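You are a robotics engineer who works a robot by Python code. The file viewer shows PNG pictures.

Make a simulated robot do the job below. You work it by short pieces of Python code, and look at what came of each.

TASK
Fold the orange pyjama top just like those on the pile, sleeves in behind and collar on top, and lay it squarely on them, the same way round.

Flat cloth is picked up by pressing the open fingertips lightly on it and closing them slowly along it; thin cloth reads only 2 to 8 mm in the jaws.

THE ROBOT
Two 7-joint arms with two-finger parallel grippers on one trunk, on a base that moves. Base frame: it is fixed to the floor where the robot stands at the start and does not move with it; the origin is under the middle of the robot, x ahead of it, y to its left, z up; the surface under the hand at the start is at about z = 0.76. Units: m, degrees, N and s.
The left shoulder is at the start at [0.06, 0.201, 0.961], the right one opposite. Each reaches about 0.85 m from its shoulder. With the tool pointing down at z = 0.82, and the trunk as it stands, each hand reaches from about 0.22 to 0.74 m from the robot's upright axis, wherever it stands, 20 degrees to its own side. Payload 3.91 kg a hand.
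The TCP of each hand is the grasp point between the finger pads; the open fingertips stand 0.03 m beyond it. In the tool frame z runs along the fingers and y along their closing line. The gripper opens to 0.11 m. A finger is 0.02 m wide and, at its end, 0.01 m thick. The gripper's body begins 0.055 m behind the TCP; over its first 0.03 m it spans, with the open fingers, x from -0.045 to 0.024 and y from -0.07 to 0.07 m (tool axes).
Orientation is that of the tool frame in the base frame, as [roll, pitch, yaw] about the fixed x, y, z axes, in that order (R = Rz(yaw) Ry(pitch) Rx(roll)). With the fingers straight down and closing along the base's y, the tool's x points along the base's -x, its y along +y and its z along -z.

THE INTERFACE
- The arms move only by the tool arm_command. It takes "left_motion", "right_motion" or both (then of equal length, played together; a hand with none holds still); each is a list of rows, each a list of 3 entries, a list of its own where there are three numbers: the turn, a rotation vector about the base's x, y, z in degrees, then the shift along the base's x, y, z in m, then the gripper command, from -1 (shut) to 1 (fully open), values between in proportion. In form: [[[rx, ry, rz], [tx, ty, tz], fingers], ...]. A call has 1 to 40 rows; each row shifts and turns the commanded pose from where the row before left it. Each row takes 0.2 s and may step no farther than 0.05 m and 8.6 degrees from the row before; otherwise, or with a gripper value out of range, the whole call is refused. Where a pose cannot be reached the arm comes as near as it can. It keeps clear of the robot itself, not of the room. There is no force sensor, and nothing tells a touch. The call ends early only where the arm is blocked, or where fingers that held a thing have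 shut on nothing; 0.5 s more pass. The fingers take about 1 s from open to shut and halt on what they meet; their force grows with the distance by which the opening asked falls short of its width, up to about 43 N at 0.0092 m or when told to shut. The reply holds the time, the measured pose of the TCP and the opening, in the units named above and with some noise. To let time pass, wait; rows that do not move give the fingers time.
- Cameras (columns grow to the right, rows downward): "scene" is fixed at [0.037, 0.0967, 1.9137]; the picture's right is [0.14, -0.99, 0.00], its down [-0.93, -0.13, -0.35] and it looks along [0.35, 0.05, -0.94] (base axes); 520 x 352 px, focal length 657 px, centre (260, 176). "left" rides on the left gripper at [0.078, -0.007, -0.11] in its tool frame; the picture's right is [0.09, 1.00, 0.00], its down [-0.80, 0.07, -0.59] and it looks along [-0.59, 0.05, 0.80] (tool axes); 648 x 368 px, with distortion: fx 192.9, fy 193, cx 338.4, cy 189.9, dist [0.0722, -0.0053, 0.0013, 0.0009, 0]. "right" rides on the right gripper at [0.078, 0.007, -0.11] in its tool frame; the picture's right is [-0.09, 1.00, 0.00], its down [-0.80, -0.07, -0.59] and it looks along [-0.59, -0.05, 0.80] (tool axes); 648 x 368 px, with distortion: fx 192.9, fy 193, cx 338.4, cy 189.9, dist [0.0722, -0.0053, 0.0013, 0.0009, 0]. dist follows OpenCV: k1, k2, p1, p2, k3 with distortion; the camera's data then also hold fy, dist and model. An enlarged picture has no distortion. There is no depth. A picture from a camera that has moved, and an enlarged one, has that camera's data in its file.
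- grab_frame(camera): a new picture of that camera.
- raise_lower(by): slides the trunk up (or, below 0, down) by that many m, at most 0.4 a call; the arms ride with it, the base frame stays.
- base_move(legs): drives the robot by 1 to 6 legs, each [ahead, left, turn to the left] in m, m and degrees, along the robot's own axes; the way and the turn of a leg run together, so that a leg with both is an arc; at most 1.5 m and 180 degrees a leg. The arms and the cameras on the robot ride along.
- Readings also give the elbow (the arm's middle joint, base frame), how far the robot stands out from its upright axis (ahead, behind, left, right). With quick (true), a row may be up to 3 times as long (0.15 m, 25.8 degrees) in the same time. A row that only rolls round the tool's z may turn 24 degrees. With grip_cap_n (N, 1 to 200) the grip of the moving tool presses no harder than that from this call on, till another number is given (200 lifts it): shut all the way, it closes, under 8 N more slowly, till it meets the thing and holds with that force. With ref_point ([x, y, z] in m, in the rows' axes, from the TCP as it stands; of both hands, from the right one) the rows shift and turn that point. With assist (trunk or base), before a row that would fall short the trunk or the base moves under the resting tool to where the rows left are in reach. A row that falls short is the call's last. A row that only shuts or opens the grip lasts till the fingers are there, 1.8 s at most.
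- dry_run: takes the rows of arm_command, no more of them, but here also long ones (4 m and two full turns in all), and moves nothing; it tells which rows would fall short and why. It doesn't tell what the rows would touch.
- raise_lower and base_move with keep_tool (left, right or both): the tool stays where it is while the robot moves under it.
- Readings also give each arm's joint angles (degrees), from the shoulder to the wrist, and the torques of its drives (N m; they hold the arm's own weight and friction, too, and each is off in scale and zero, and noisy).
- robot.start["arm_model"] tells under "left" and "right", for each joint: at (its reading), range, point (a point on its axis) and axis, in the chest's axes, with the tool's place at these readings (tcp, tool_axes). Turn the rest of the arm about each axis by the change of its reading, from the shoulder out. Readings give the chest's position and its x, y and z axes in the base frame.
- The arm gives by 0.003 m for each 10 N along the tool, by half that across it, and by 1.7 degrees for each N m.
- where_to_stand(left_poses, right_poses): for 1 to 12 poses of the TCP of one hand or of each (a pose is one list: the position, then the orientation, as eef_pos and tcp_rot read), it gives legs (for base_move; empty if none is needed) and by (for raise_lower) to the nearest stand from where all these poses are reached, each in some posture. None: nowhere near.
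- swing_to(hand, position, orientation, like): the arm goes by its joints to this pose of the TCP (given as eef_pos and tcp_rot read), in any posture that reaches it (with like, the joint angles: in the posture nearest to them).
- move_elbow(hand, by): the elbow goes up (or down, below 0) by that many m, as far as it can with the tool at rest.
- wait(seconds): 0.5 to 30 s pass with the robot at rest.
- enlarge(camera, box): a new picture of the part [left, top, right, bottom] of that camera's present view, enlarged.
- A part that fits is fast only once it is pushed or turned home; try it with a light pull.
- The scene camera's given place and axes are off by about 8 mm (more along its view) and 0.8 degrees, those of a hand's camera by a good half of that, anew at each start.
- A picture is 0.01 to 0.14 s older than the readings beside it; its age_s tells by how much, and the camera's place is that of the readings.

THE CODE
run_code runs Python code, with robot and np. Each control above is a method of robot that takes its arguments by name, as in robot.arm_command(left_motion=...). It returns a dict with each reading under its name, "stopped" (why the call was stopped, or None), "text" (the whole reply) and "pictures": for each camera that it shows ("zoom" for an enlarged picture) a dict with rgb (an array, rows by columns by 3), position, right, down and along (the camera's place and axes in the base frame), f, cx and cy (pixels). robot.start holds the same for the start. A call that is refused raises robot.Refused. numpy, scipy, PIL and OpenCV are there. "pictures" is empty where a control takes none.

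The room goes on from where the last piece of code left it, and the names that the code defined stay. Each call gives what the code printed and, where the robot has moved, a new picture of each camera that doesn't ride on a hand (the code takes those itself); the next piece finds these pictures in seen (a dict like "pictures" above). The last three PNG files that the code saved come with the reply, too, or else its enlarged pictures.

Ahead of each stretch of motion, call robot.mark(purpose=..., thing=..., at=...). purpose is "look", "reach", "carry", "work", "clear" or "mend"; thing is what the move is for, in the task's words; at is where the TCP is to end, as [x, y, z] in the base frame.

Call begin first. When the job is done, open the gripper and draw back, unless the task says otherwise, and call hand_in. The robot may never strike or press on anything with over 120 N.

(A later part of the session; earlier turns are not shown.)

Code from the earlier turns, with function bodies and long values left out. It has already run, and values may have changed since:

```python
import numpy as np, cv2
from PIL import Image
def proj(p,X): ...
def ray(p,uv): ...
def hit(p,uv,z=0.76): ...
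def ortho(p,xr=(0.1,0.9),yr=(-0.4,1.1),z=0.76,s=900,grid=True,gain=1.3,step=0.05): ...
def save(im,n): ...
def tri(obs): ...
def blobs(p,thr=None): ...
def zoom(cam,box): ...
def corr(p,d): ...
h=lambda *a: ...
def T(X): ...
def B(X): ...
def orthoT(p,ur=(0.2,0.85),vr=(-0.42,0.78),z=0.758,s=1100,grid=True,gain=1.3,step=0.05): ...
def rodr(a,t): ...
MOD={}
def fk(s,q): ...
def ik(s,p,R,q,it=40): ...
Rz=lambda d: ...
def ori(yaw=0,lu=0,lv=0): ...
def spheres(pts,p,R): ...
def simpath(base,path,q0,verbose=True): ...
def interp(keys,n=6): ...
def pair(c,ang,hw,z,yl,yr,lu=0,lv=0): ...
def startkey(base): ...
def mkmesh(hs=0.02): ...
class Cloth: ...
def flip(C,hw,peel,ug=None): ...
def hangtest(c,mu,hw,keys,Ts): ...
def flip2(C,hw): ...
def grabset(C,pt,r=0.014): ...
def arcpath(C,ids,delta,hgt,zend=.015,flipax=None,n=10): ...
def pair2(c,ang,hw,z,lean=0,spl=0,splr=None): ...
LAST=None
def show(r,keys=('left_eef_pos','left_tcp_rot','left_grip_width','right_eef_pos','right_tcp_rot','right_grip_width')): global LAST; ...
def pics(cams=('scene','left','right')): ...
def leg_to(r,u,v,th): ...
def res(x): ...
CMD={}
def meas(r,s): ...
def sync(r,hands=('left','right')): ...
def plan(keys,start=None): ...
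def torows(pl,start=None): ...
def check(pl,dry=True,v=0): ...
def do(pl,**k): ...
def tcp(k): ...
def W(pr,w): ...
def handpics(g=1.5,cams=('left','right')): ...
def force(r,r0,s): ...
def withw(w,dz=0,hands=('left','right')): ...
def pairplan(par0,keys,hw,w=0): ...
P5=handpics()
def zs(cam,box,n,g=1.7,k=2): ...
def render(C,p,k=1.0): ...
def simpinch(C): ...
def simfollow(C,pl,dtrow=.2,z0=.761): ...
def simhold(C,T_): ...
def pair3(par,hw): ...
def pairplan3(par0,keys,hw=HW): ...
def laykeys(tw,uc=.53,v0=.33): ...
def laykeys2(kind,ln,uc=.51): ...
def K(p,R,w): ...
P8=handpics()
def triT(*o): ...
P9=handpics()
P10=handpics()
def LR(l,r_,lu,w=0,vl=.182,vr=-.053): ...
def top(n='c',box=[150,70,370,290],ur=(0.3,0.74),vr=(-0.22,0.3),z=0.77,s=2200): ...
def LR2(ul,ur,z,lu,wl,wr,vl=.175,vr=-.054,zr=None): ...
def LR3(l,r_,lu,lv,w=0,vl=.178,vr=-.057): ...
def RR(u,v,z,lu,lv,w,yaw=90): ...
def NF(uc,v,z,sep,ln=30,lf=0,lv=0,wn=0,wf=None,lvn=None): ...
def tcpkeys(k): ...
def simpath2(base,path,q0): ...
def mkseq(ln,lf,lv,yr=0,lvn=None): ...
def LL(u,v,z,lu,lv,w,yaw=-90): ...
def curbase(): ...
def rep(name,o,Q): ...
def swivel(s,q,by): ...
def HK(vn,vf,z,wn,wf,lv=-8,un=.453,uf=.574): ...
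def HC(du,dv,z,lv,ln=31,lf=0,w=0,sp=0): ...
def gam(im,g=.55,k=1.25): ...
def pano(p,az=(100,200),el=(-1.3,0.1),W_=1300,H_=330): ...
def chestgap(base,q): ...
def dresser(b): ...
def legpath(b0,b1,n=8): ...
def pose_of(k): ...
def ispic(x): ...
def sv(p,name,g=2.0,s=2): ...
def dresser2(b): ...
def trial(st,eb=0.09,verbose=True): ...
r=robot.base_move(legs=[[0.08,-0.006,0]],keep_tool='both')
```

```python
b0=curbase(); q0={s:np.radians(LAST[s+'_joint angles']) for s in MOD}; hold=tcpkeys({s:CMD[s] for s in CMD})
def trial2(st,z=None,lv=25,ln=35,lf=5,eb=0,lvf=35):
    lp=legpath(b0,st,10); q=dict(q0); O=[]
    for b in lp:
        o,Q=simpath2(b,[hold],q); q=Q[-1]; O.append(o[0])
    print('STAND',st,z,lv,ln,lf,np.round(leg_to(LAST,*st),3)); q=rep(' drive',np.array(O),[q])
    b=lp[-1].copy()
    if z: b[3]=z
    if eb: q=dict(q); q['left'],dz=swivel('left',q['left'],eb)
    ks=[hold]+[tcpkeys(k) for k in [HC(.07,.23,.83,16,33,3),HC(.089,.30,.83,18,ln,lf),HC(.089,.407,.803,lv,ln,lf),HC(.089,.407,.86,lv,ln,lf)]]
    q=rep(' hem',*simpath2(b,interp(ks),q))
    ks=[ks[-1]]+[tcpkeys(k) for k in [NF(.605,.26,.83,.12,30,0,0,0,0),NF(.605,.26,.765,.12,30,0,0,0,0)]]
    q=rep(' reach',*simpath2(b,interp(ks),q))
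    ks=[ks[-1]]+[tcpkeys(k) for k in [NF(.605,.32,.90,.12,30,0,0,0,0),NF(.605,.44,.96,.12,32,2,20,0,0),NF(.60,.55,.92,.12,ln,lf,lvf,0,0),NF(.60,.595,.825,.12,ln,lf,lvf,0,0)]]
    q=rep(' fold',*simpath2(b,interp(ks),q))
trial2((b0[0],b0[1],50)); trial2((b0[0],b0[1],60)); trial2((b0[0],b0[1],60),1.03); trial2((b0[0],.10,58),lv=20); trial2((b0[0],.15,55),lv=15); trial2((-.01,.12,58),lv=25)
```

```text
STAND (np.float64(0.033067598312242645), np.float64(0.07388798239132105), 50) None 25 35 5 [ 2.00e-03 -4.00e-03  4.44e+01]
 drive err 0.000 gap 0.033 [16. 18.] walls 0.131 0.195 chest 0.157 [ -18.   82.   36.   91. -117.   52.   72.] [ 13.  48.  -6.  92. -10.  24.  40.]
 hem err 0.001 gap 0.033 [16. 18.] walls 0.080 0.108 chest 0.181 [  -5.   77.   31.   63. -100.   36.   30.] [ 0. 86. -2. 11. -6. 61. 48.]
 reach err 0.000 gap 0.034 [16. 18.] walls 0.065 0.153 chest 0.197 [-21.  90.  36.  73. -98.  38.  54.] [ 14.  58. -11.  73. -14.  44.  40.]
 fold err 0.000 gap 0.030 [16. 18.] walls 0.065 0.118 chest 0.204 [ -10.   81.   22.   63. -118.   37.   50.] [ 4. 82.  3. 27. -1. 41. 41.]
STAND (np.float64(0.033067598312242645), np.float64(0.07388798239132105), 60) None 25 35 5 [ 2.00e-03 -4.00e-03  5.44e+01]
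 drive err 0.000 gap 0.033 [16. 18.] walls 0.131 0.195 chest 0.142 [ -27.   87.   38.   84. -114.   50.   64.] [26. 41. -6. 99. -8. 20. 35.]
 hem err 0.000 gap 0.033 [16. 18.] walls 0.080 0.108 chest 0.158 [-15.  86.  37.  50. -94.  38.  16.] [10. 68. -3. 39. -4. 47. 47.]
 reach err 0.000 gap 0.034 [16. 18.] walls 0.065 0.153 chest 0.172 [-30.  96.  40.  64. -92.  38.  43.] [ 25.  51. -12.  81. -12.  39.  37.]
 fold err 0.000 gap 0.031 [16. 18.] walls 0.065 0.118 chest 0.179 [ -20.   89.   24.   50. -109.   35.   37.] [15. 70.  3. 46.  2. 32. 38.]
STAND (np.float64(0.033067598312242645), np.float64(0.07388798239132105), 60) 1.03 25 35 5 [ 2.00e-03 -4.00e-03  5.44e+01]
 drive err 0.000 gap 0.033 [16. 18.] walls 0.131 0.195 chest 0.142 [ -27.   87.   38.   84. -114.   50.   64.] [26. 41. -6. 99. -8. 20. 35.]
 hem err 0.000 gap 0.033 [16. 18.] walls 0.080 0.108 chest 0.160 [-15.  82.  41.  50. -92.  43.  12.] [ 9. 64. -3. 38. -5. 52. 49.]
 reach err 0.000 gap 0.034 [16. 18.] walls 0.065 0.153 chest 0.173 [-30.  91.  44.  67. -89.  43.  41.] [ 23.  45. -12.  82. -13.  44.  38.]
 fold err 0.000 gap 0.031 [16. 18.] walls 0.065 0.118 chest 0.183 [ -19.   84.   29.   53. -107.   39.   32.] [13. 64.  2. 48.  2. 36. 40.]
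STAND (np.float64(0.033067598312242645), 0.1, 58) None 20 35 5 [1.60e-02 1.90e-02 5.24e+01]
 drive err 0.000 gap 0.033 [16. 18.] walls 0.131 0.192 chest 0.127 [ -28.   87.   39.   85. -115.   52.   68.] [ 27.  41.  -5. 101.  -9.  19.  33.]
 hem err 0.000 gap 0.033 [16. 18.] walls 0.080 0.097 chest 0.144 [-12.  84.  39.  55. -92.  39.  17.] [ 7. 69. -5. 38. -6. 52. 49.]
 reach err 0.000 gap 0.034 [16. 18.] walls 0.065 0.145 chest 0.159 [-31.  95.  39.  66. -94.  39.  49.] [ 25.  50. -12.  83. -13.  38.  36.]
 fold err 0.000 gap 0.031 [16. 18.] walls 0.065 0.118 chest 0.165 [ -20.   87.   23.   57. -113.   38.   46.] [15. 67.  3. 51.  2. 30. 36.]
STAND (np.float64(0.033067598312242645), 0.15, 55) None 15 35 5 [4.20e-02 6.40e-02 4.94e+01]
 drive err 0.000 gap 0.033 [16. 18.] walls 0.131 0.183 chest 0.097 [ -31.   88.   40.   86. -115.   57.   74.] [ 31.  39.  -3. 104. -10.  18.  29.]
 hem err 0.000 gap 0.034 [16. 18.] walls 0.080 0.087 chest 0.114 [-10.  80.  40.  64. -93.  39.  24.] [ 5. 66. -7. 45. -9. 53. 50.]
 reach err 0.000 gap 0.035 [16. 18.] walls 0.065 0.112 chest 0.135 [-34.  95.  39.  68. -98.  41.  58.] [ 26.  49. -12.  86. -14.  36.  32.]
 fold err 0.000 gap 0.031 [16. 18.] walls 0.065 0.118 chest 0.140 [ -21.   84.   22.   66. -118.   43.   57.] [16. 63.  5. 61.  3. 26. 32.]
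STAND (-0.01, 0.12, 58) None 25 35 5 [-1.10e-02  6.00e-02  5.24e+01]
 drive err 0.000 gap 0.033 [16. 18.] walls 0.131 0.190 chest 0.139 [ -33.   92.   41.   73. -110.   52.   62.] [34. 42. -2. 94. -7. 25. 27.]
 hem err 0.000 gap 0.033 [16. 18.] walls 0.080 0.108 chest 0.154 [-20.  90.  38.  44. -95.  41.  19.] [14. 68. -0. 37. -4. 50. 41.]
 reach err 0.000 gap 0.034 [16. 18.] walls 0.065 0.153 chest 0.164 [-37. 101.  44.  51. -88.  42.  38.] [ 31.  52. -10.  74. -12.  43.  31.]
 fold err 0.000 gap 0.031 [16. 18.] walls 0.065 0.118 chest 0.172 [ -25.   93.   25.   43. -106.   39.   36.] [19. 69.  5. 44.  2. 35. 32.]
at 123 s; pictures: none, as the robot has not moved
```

```python
r=robot.base_move(legs=[[0,0,54]],keep_tool='both'); show(r); print(r['text'][-400:]); print(curbase())
for s in ('left','right'):
    m=meas(r,s); print(s,m[0].round(4),((m[0]-CMD[s][0])*1000).round(1),m[2])
```

```text
t 131.4 stopped None
left T [0.4734 0.2924 0.8233] [164.6, 31.6, -168.7] w 0.0038 q [-26.9, 86.8, 38.6, 83.5, -113.7, 50.1, 64.6] tq [-4.73, -25.64, 3.7, -3.31, -0.82, -0.01, -0.01] elb [0.16 0.42 1.15]
right T [0.6092 0.2845 0.8245] [165.8, 3.1, -164.6] w 0.0055 q [26.3, 40.9, -5.5, 99.2, -7.5, 20.2, 34.0] tq [-3.41, -15.07, 1.92, -3.29, 0.16, -0.2, 0.06] elb [0.49 0.1  1.29]
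.3, 40.9, -5.5, 99.2, -7.5, 20.2, 34.0]
right_joint torques: [-3.41, -15.07, 1.92, -3.29, 0.16, -0.2, 0.06]
right_elbow: [0.443, 0.233, 1.288]
trunk travel left (down, up): [-0.526, 0.064]
robot x, y, heading: [0.0049, 0.0782, 75.6]
stands out: [0.52, 0.29, 0.29, 0.46]
chest position: [0.0118, 0.0797, 1.0814]
chest axes: [[0.2505, 0.9681, -0.0021], [-0.9681, 0.2505, 0.0016], [0.0021, 0.0016, 1.0]]
[3.30549080e-02 7.34758672e-02 5.98000000e+01 1.08140000e+00]
left [0.4891 0.2992 0.7987] [ 1.6 -2.7 -0. ] 0.0038
right [0.6108 0.2918 0.7955] [ 1.5 -3.2  0.5] 0.0055
at 131 s; pictures: scene
```

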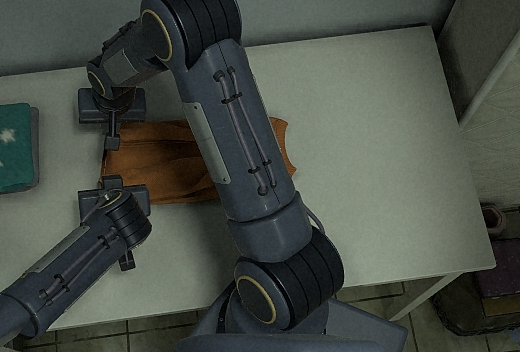

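```python
sync(LAST)
top('a.png',[0,60,320,260],(.40,.76),(-.15,.55),0.765,1700)
Pn=handpics()
```

```text
at 132 s; pictures: a.png.png, left.png, right.png
```

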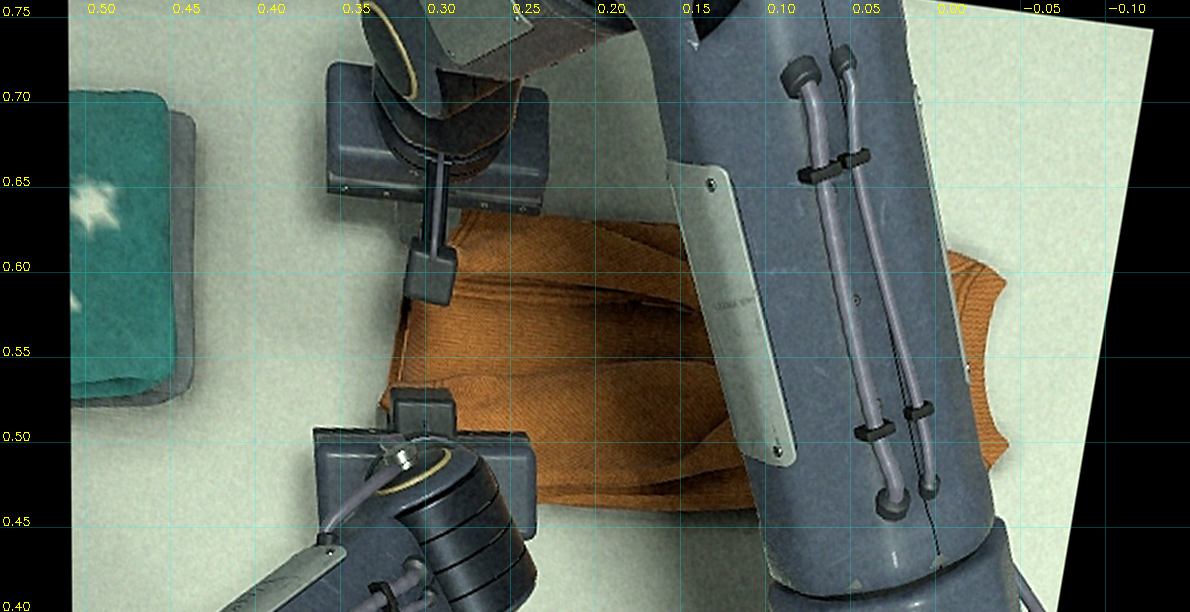

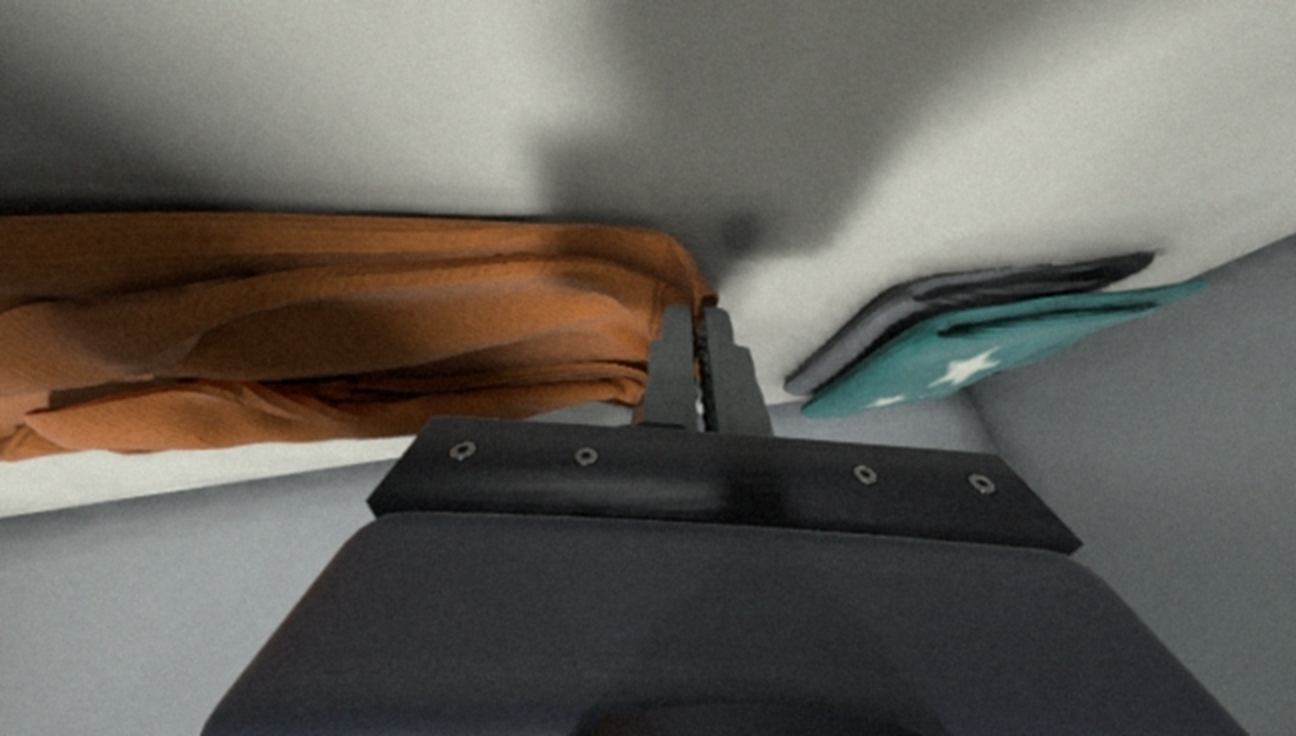

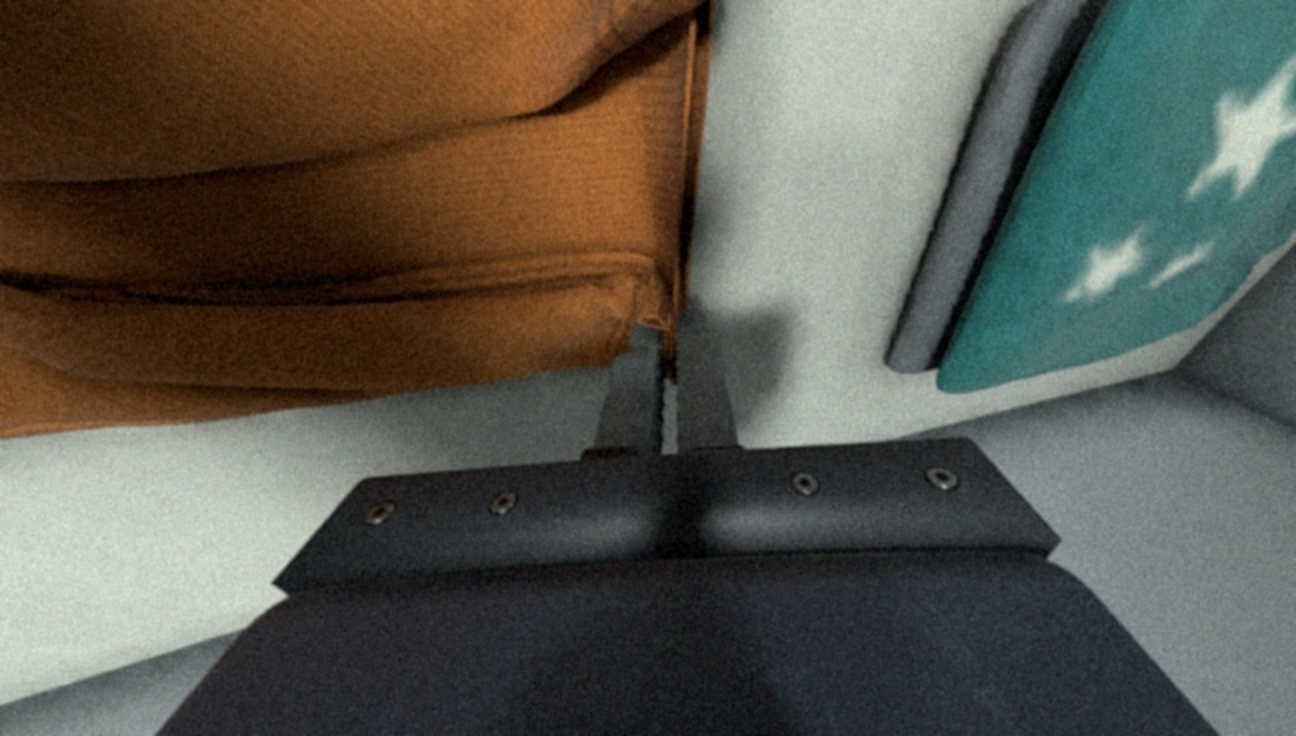

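```python
pl=plan([(4,HC(.053,.175,.818,15,32,3)),(4,HC(.076,.25,.838,17,33,3)),(3,HC(.089,.315,.840,19,33,4)),(3,HC(.090,.375,.828,22,34,4)),(3,HC(.090,.403,.812,23,34,5))])
check(pl)
pl2=plan([(3,HC(.090,.405,.803,23,34,5)),(3,HC(.090,.42,.808,25,34,5,.03)),(3,HC(.09,.42,.86,25,34,5,.04))],start={s:pl[s][-1] for s in pl})
check({s:pl[s]+pl2[s] for s in pl},v=0)
```

```text
left_motion 17 max step 0.022 turn 1.0
right_motion 17 max step 0.022 turn 1.0
model: err 0.0002 0.0000 gap 0.031 (row 16) walls 0.077 0.108
every row is in reach
left_motion 26 max step 0.024 turn 1.0
right_motion 26 max step 0.024 turn 1.0
model: err 0.0002 0.0001 gap 0.031 (row 22) walls 0.077 0.095
every row is in reach
at 132 s; pictures: scene
```

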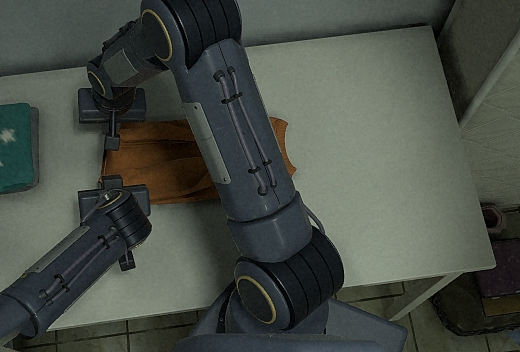

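```python
robot.mark(purpose='carry',thing='orange pyjama top',at=tcp(HC(.090,.405,.803,23,34,5)['left']))
r=do(pl); Pn=handpics(); Zs=top('a',[0,60,320,260],(.42,.76),(.15,.55),0.78,2400)
```

```text
t 135.4 stopped None
left T [0.5275 0.5684 0.8453] [154.0, 33.8, -172.3] w 0.0038 q [-13.9, 91.0, 38.6, 46.9, -96.2, 36.3, 15.3] tq [-0.72, -20.3, -0.41, -4.16, -0.73, 1.21, -0.11] elb [0.12 0.47 1.1 ]
right T [0.6626 0.5632 0.8491] [156.9, 5.0, -165.3] w 0.0055 q [10.5, 73.1, -5.0, 35.7, -3.3, 46.8, 46.5] tq [-6.3, -10.33, 1.66, -2.19, 0.55, -0.56, 0.08] elb [0.47 0.25 1.15]
left tip [0.5442 0.5793 0.8229] off [ 1.2 -3.7  7.9] deg [-0.1 -0.8 -0.3]
right tip [0.6652 0.5749 0.8216] off [ 1.2 -3.1  9.6] deg [ 0.  -0.1 -0.1]
at 136 s; pictures: scene, left.png, right.png, a.png
```

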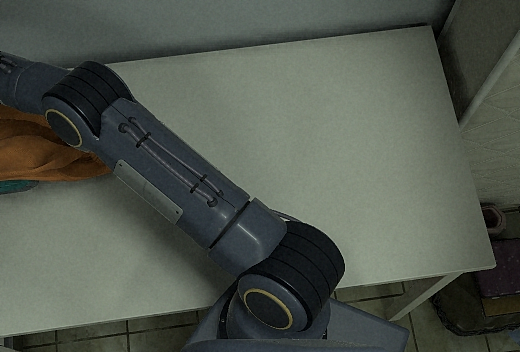

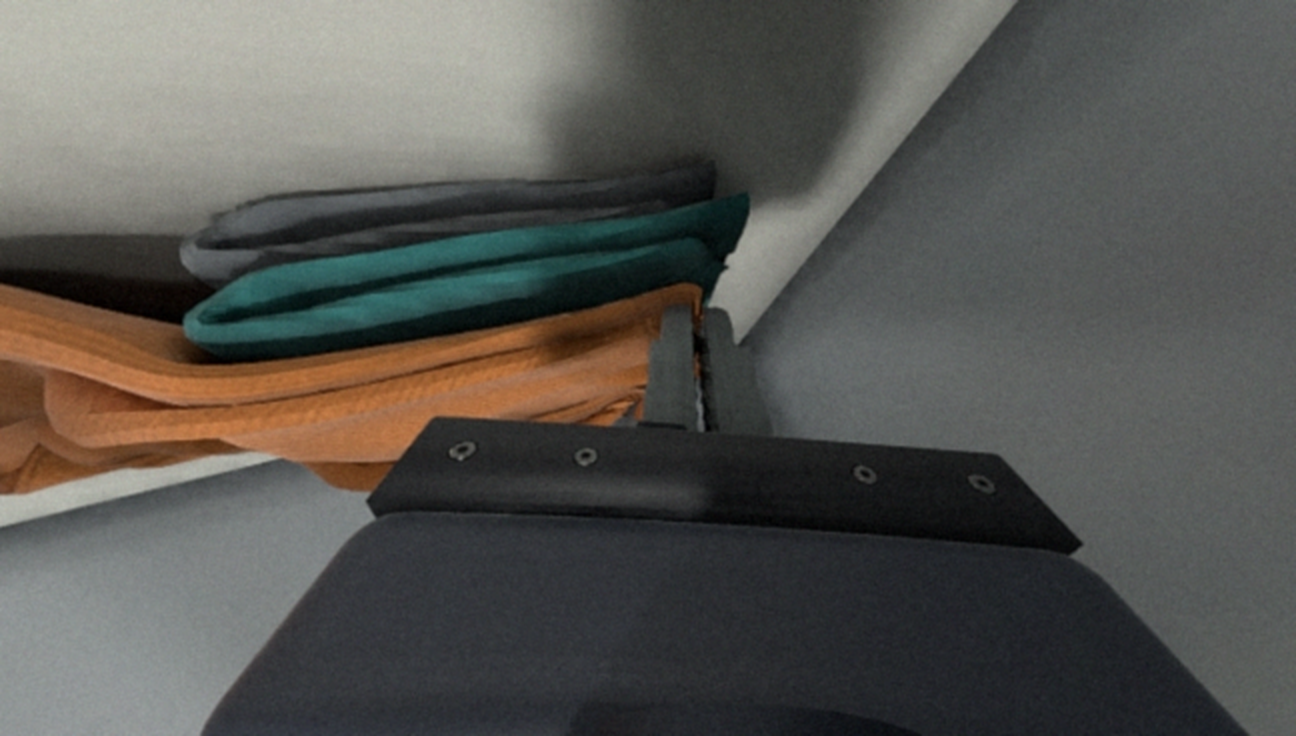

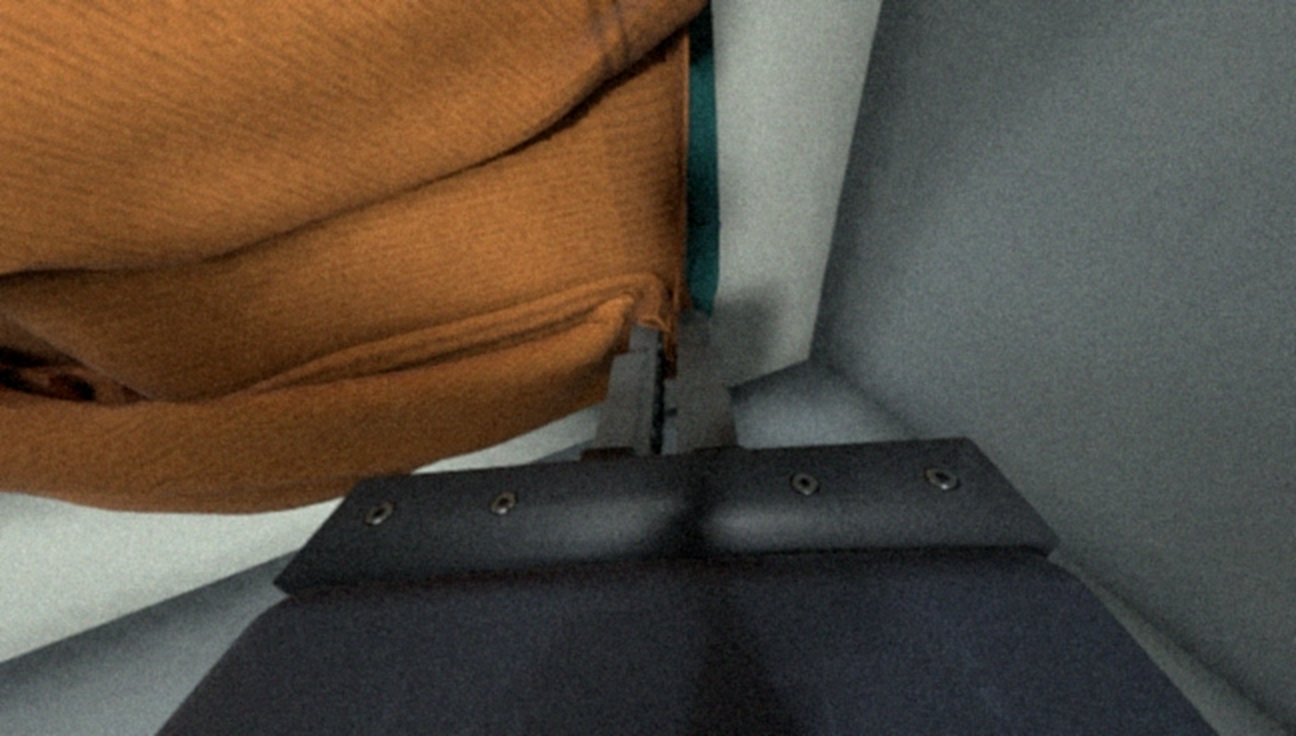

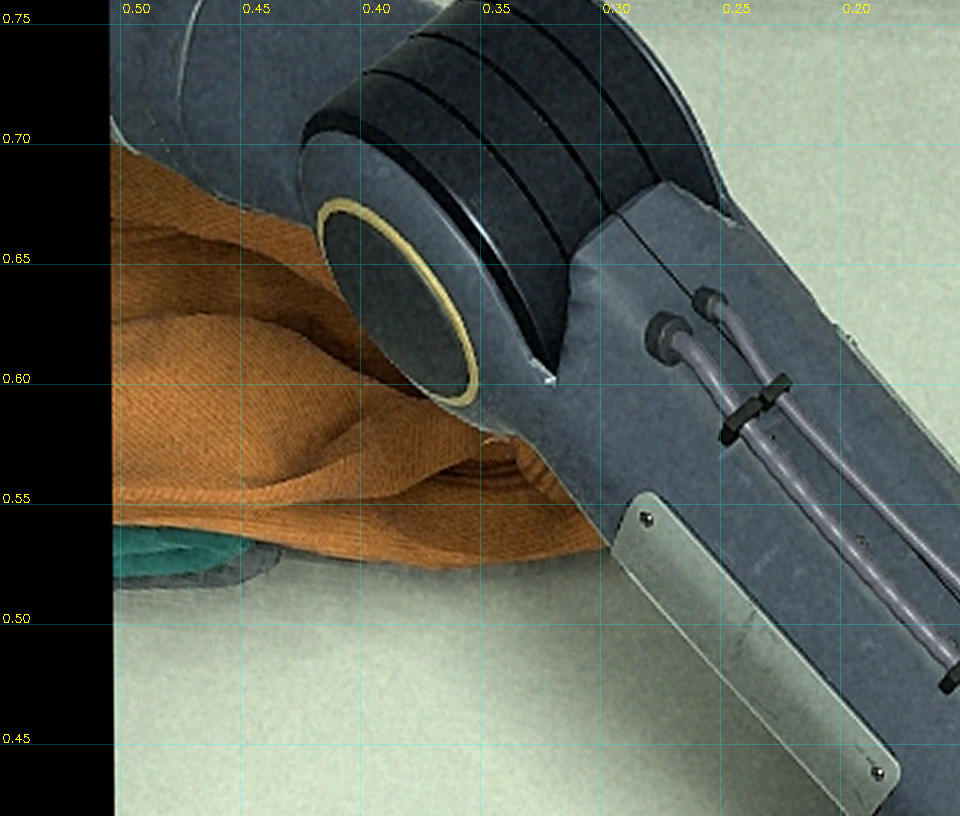

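```python
print(LAST['text'])
a=zs('left',[60,60,420,240],'a',1.7); b=zs('right',[240,0,480,240],'b',2.2)
```

```text
time: 135.4
left_eef_pos: [0.3528, 0.6905, 0.8453]
left_tcp_rot: [154.0, 33.8, -172.3]
left_grip_width: 0.0038
left_joint angles: [-13.9, 91.0, 38.6, 46.9, -96.2, 36.3, 15.3]
left_joint torques: [-0.72, -20.3, -0.41, -4.16, -0.73, 1.21, -0.11]
left_elbow: [-0.012, 0.484, 1.104]
right_eef_pos: [0.4842, 0.7223, 0.8491]
right_tcp_rot: [156.9, 5.0, -165.3]
right_grip_width: 0.0055
right_joint angles: [10.5, 73.1, -5.0, 35.7, -3.3, 46.8, 46.5]
right_joint torques: [-6.3, -10.33, 1.66, -2.19, 0.55, -0.56, 0.08]
right_elbow: [0.386, 0.37, 1.154]
left joints allow a turn about the tool's z of: [180.0, -160.0]
right joints allow a turn about the tool's z of: [140.0, -230.0]
trunk travel left (down, up): [-0.526, 0.064]
robot x, y, heading: [0.0049, 0.0779, 75.5]
stands out: [0.78, 0.29, 0.29, 0.37]
chest position: [0.0102, 0.0771, 1.082]
chest axes: [[0.2515, 0.9679, 0.0005], [-0.9679, 0.2515, 0.0006], [0.0005, -0.0007, 1.0]]
at 136 s; pictures: a.png, b.png
```

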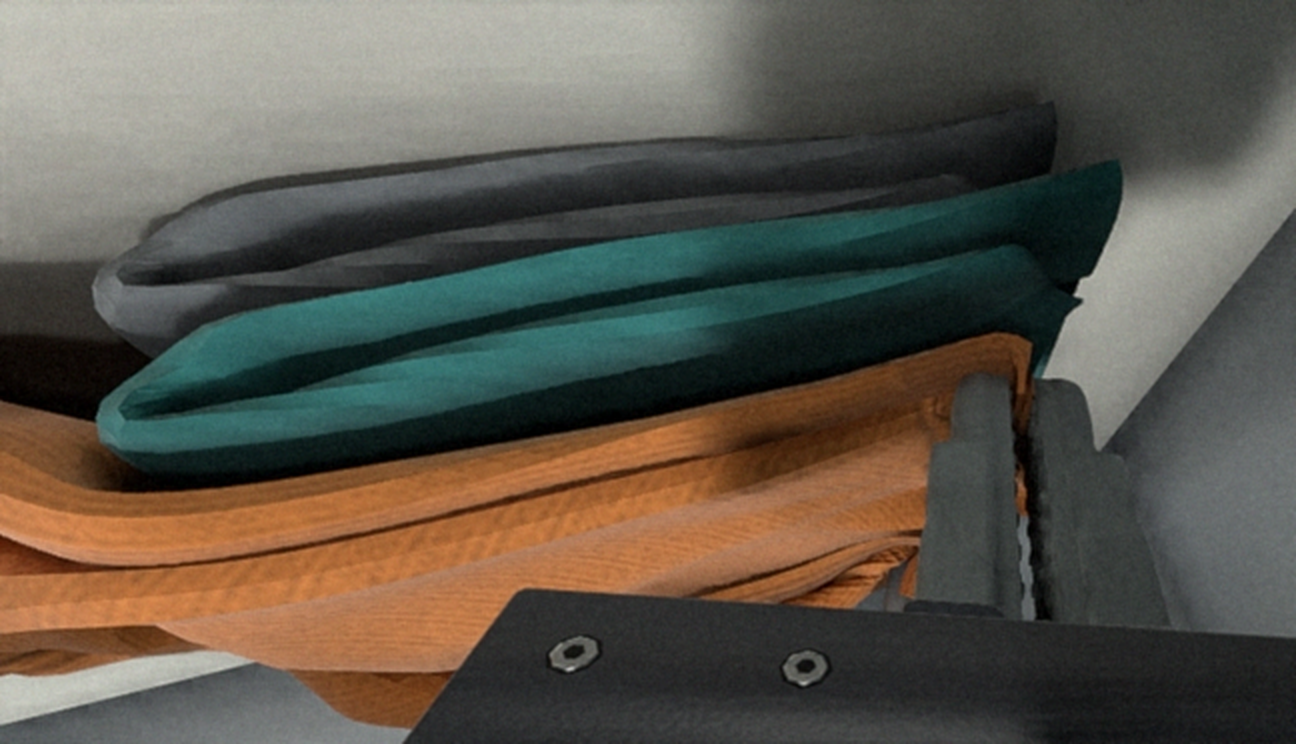

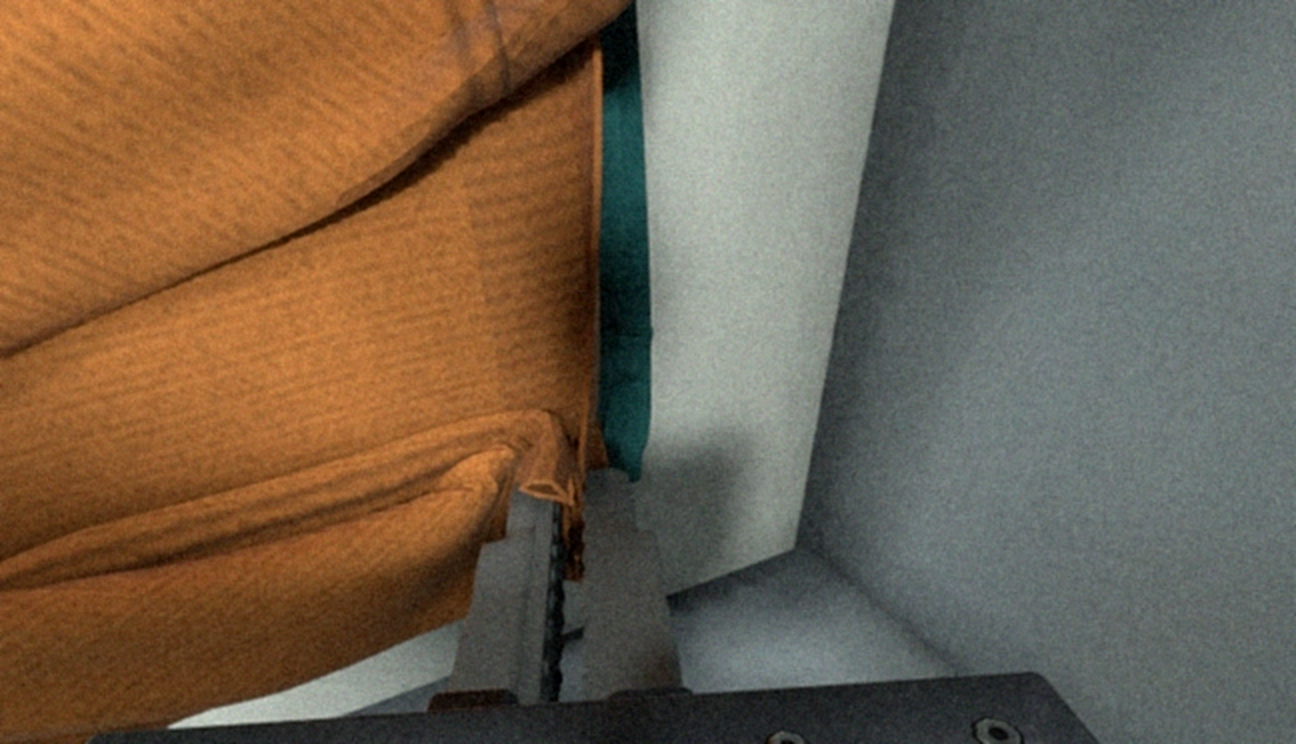

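```python
def opened(k,w,side=-1,w0=0.004):
    "open to w while the finger on the given side (in v) stays"
    out={}
    for s in k:
        y=k[s][1][:,1]*np.sign(k[s][1][1,1]); out[s]=K(k[s][0]-side*y*(w-w0)/2,k[s][1],w)
    return out
print(T(hit(a,(1052/2,103/2),.763)).round(3),T(hit(a,(1118/2,162/2),.783)).round(3),T(hit(a,(95/2,290/2),.775)).round(3),T(hit(a,(98/2,425/2),.80)).round(3))
k1=HC(.0875,.404,.824,23,34,5); k2=HC(.085,.408,.823,23,34,5)
pl=plan([(2,k1),(1,k2),(1,opened(k2,.014)),(2,opened(k2,.036))]); check(pl)
robot.mark(purpose='carry',thing='orange pyjama top',at=tcp(k2['left']))
r=do(pl); Pn=handpics()
```

```text
[[0.522 0.608 0.763]] [[0.519 0.615 0.783]] [[0.527 0.438 0.775]] [[0.526 0.439 0.8  ]]
left_motion 6 max step 0.009 turn 0.0
right_motion 6 max step 0.009 turn 0.0
model: err 0.0001 0.0002 gap 0.031 (row 0) walls 0.080 0.088
every row is in reach
t 138.4 stopped None
left T [0.5189 0.5922 0.8548] [154.0, 33.0, -172.1] w 0.036 q [-12.4, 89.4, 39.3, 46.5, -93.4, 37.3, 10.7] tq [-6.96, -30.98, 2.6, -4.15, -0.65, -0.65, -0.03] elb [0.11 0.48 1.11]
right T [0.655  0.5864 0.8576] [157.0, 4.7, -165.2] w 0.0363 q [8.6, 75.2, -5.4, 30.2, -3.4, 50.5, 48.5] tq [-7.34, -19.88, 0.81, -6.06, 0.24, -0.17, 0.09] elb [0.46 0.26 1.15]
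left tip [0.5353 0.6032 0.8322] off [-0.9  0.4  0.3] deg [-0.  -0.  -0.1]
right tip [0.6575 0.5981 0.8301] off [-1.2  0.4  0.8] deg [-0.1  0.2 -0. ]
at 138 s; pictures: scene, left.png, right.png
```

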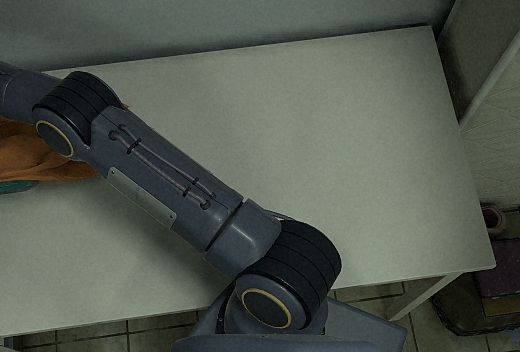

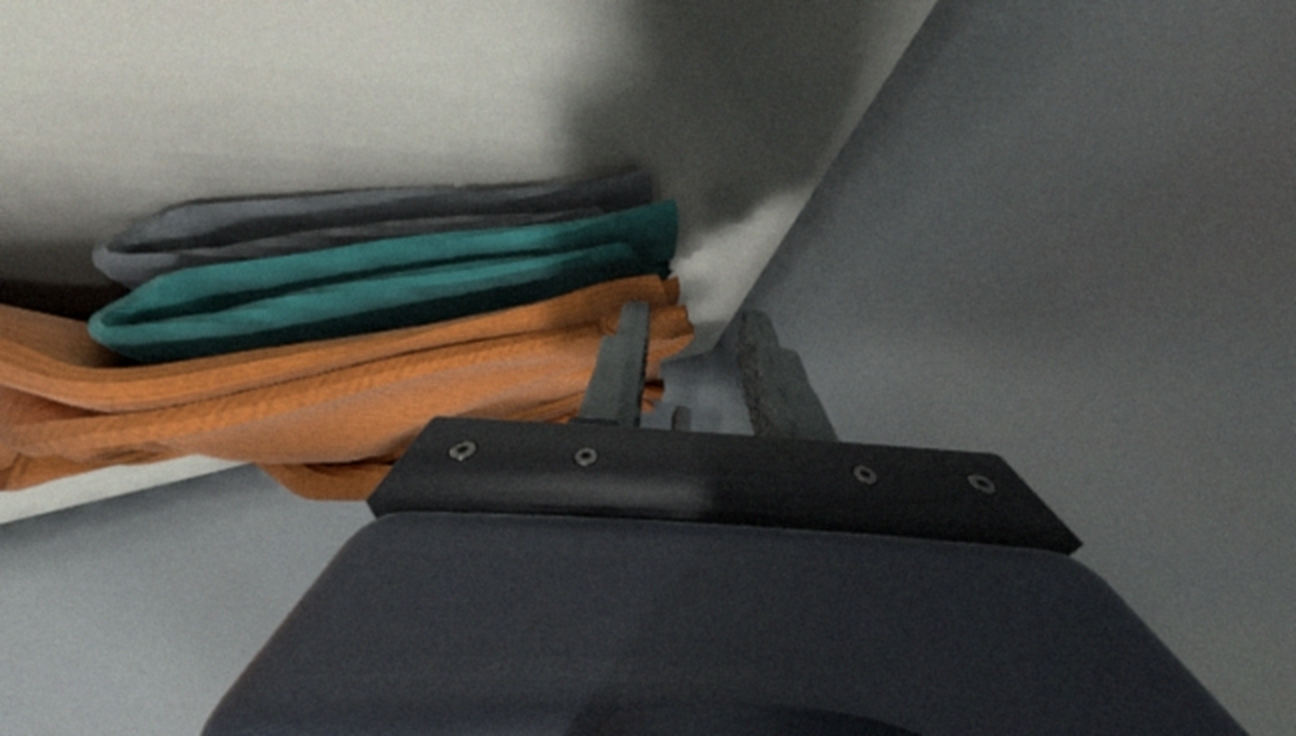

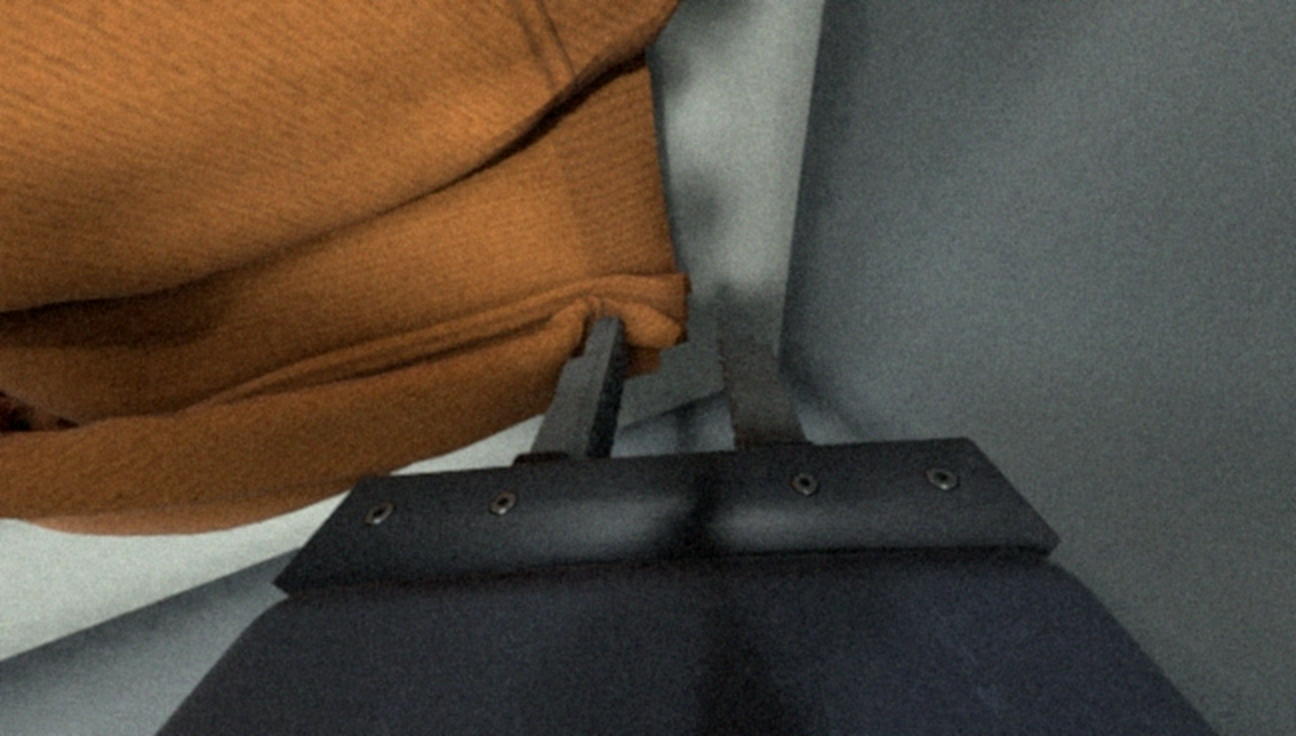

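```python
kA={s:K(CMD[s][0]-.035*CMD[s][1][:,2]+[0,0,.005],CMD[s][1],.036) for s in CMD}
kB=NF(.602,.44,.905,.124,31,1,8,.04)
pl=plan([(2,kA),(5,kB)]); check(pl)
robot.mark(purpose='reach',thing='collar end of the orange pyjama top',at=tcp(NF(.602,.26,.765,.124,30,0,0,.04)['left']))
r=do(pl); Pn=handpics()
save(orthoT(Pn['right'],(.46,.76),(.2,.68),z=.82,s=2400,gain=2.2),'a.png')
```

```text
left_motion 7 max step 0.044 turn 3.0
right_motion 7 max step 0.041 turn 3.1
model: err 0.0000 0.0000 gap 0.041 (row 6) walls 0.070 0.092
every row is in reach
t 141.4 stopped None
left T [0.5237 0.4372 0.9313] [171.1, 30.9, -166.6] w 0.039 q [-17.7, 81.0, 48.8, 61.1, -83.4, 50.5, 17.5] tq [-6.67, -28.7, 3.72, -4.14, -0.28, -0.47, -0.08] elb [0.11 0.46 1.17]
right T [0.6623 0.4369 0.9349] [172.0, 1.1, -164.6] w 0.0393 q [9.6, 51.9, -10.4, 56.6, -7.0, 60.1, 46.3] tq [-5.82, -17.69, 0.7, -5.97, 0.13, -0.1, 0.07] elb [0.46 0.19 1.26]
left tip [0.5391 0.4412 0.9059] off [-0.9  1.2  0.9] deg [ 0.  -0.   0.1]
right tip [0.6629 0.4411 0.9052] off [-1.1  1.1  0.2] deg [-0.  -0.1 -0.3]
at 141 s; pictures: scene, left.png, right.png, a.png
```

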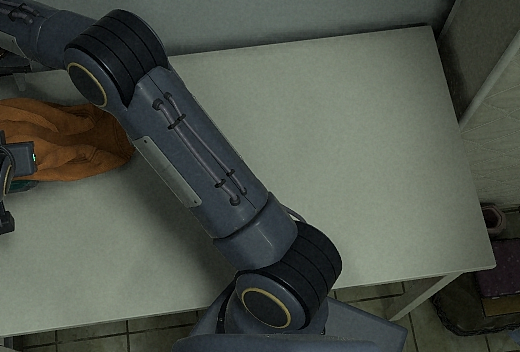

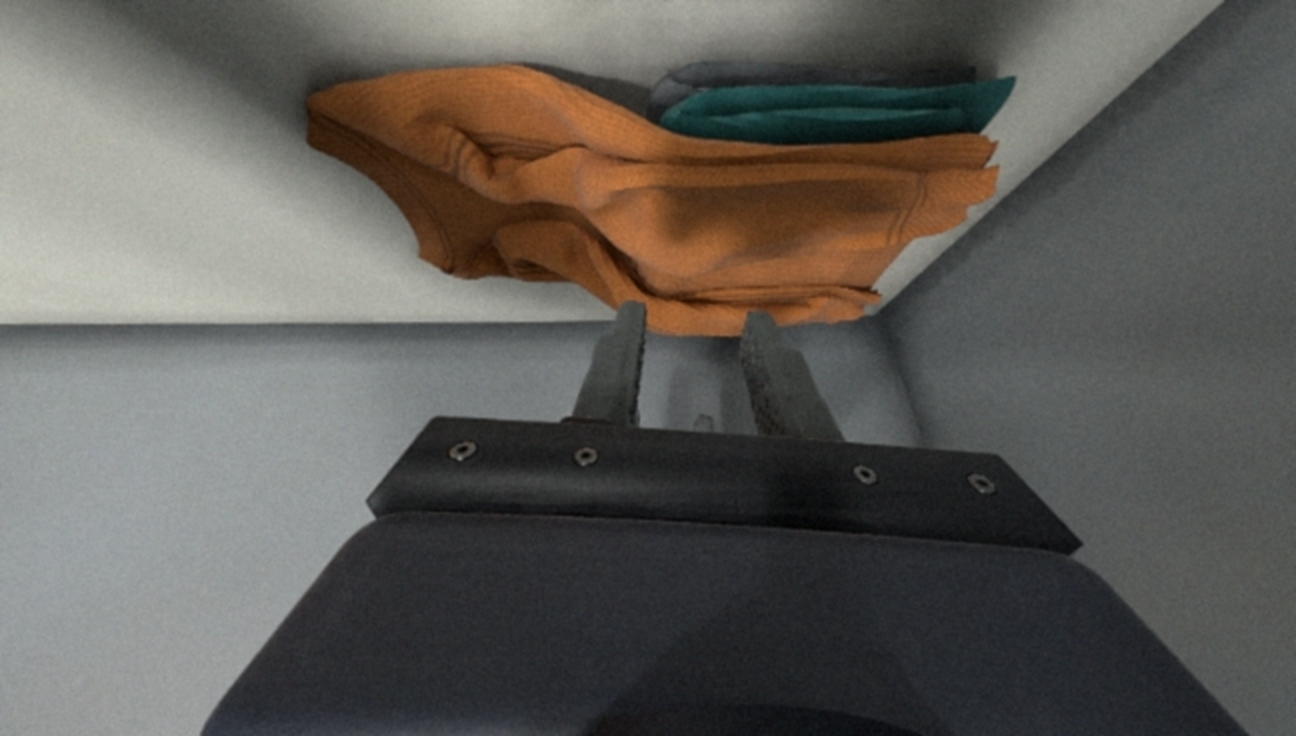

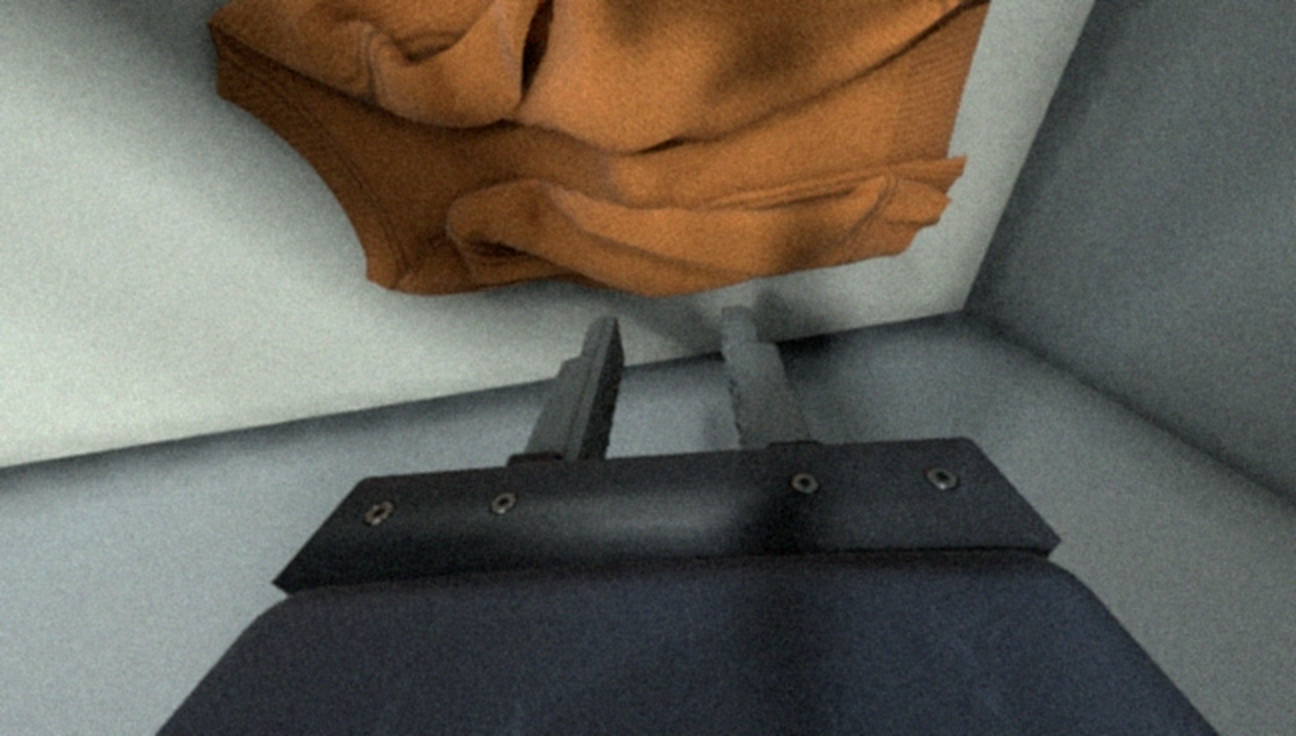

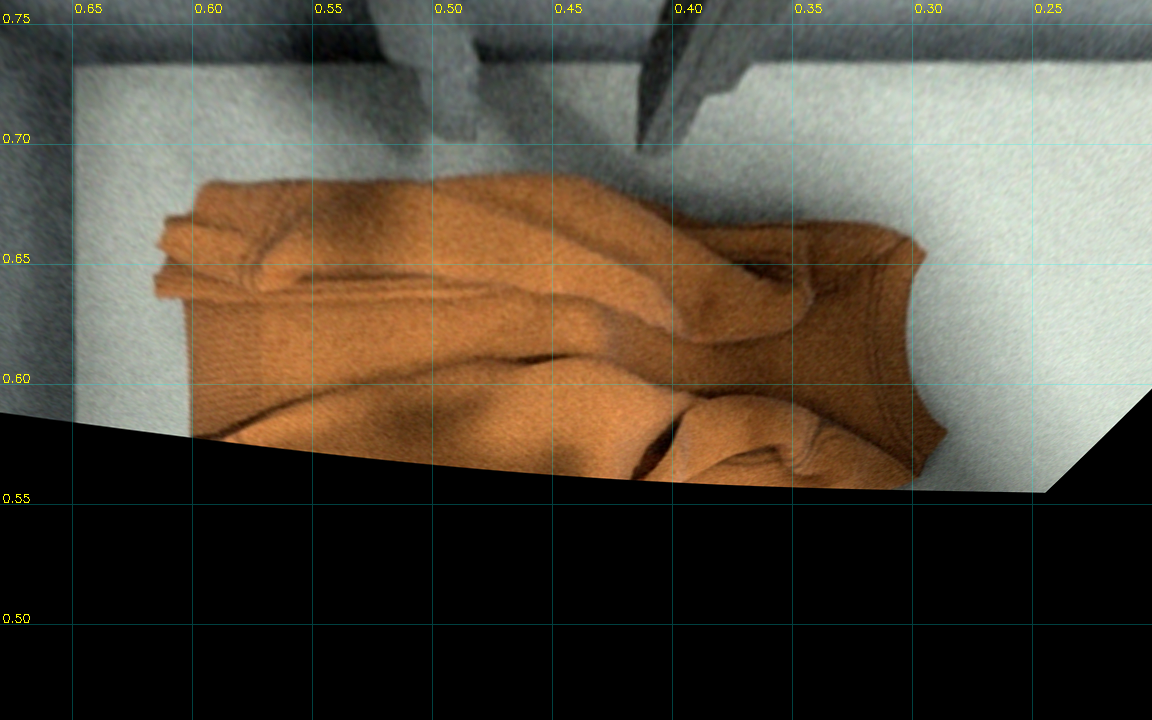

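```python
P26=Pn
for nm,l,r_ in [('near tip',(308,140),(218,93)),('far tip',(421,259),(368,277)),('near apex',(307,100),(210,22)),('far apex',(445,272),(390,290))]:
    try: print(nm,triT(Pn['left'],h(*l),Pn['right'],h(*r_)))
    except Exception as e: print(e)
    print('   ',T(hit(Pn['left'],h(*l),.764)).round(3),T(hit(Pn['right'],h(*r_),.764)).round(3))
za=zs('left',[130,10,330,160],'b',2.0); zb=zs('right',[90,0,330,170],'c',2.8)
save(orthoT(zb,(.5,.72),(.2,.42),z=.765,s=4000,gain=3.2,step=.02),'a.png')
```

```text
too many values to unpack (expected 2)
    [[0.58  0.252 0.764]] [[0.579 0.249 0.764]]
too many values to unpack (expected 2)
    [[0.674 0.262 0.764]] [[0.671 0.26  0.764]]
too many values to unpack (expected 2)
    [[0.558 0.266 0.764]] [[0.555 0.264 0.764]]
too many values to unpack (expected 2)
    [[0.69  0.272 0.764]] [[0.681 0.268 0.764]]
at 141 s; pictures: b.png, c.png, a.png
```

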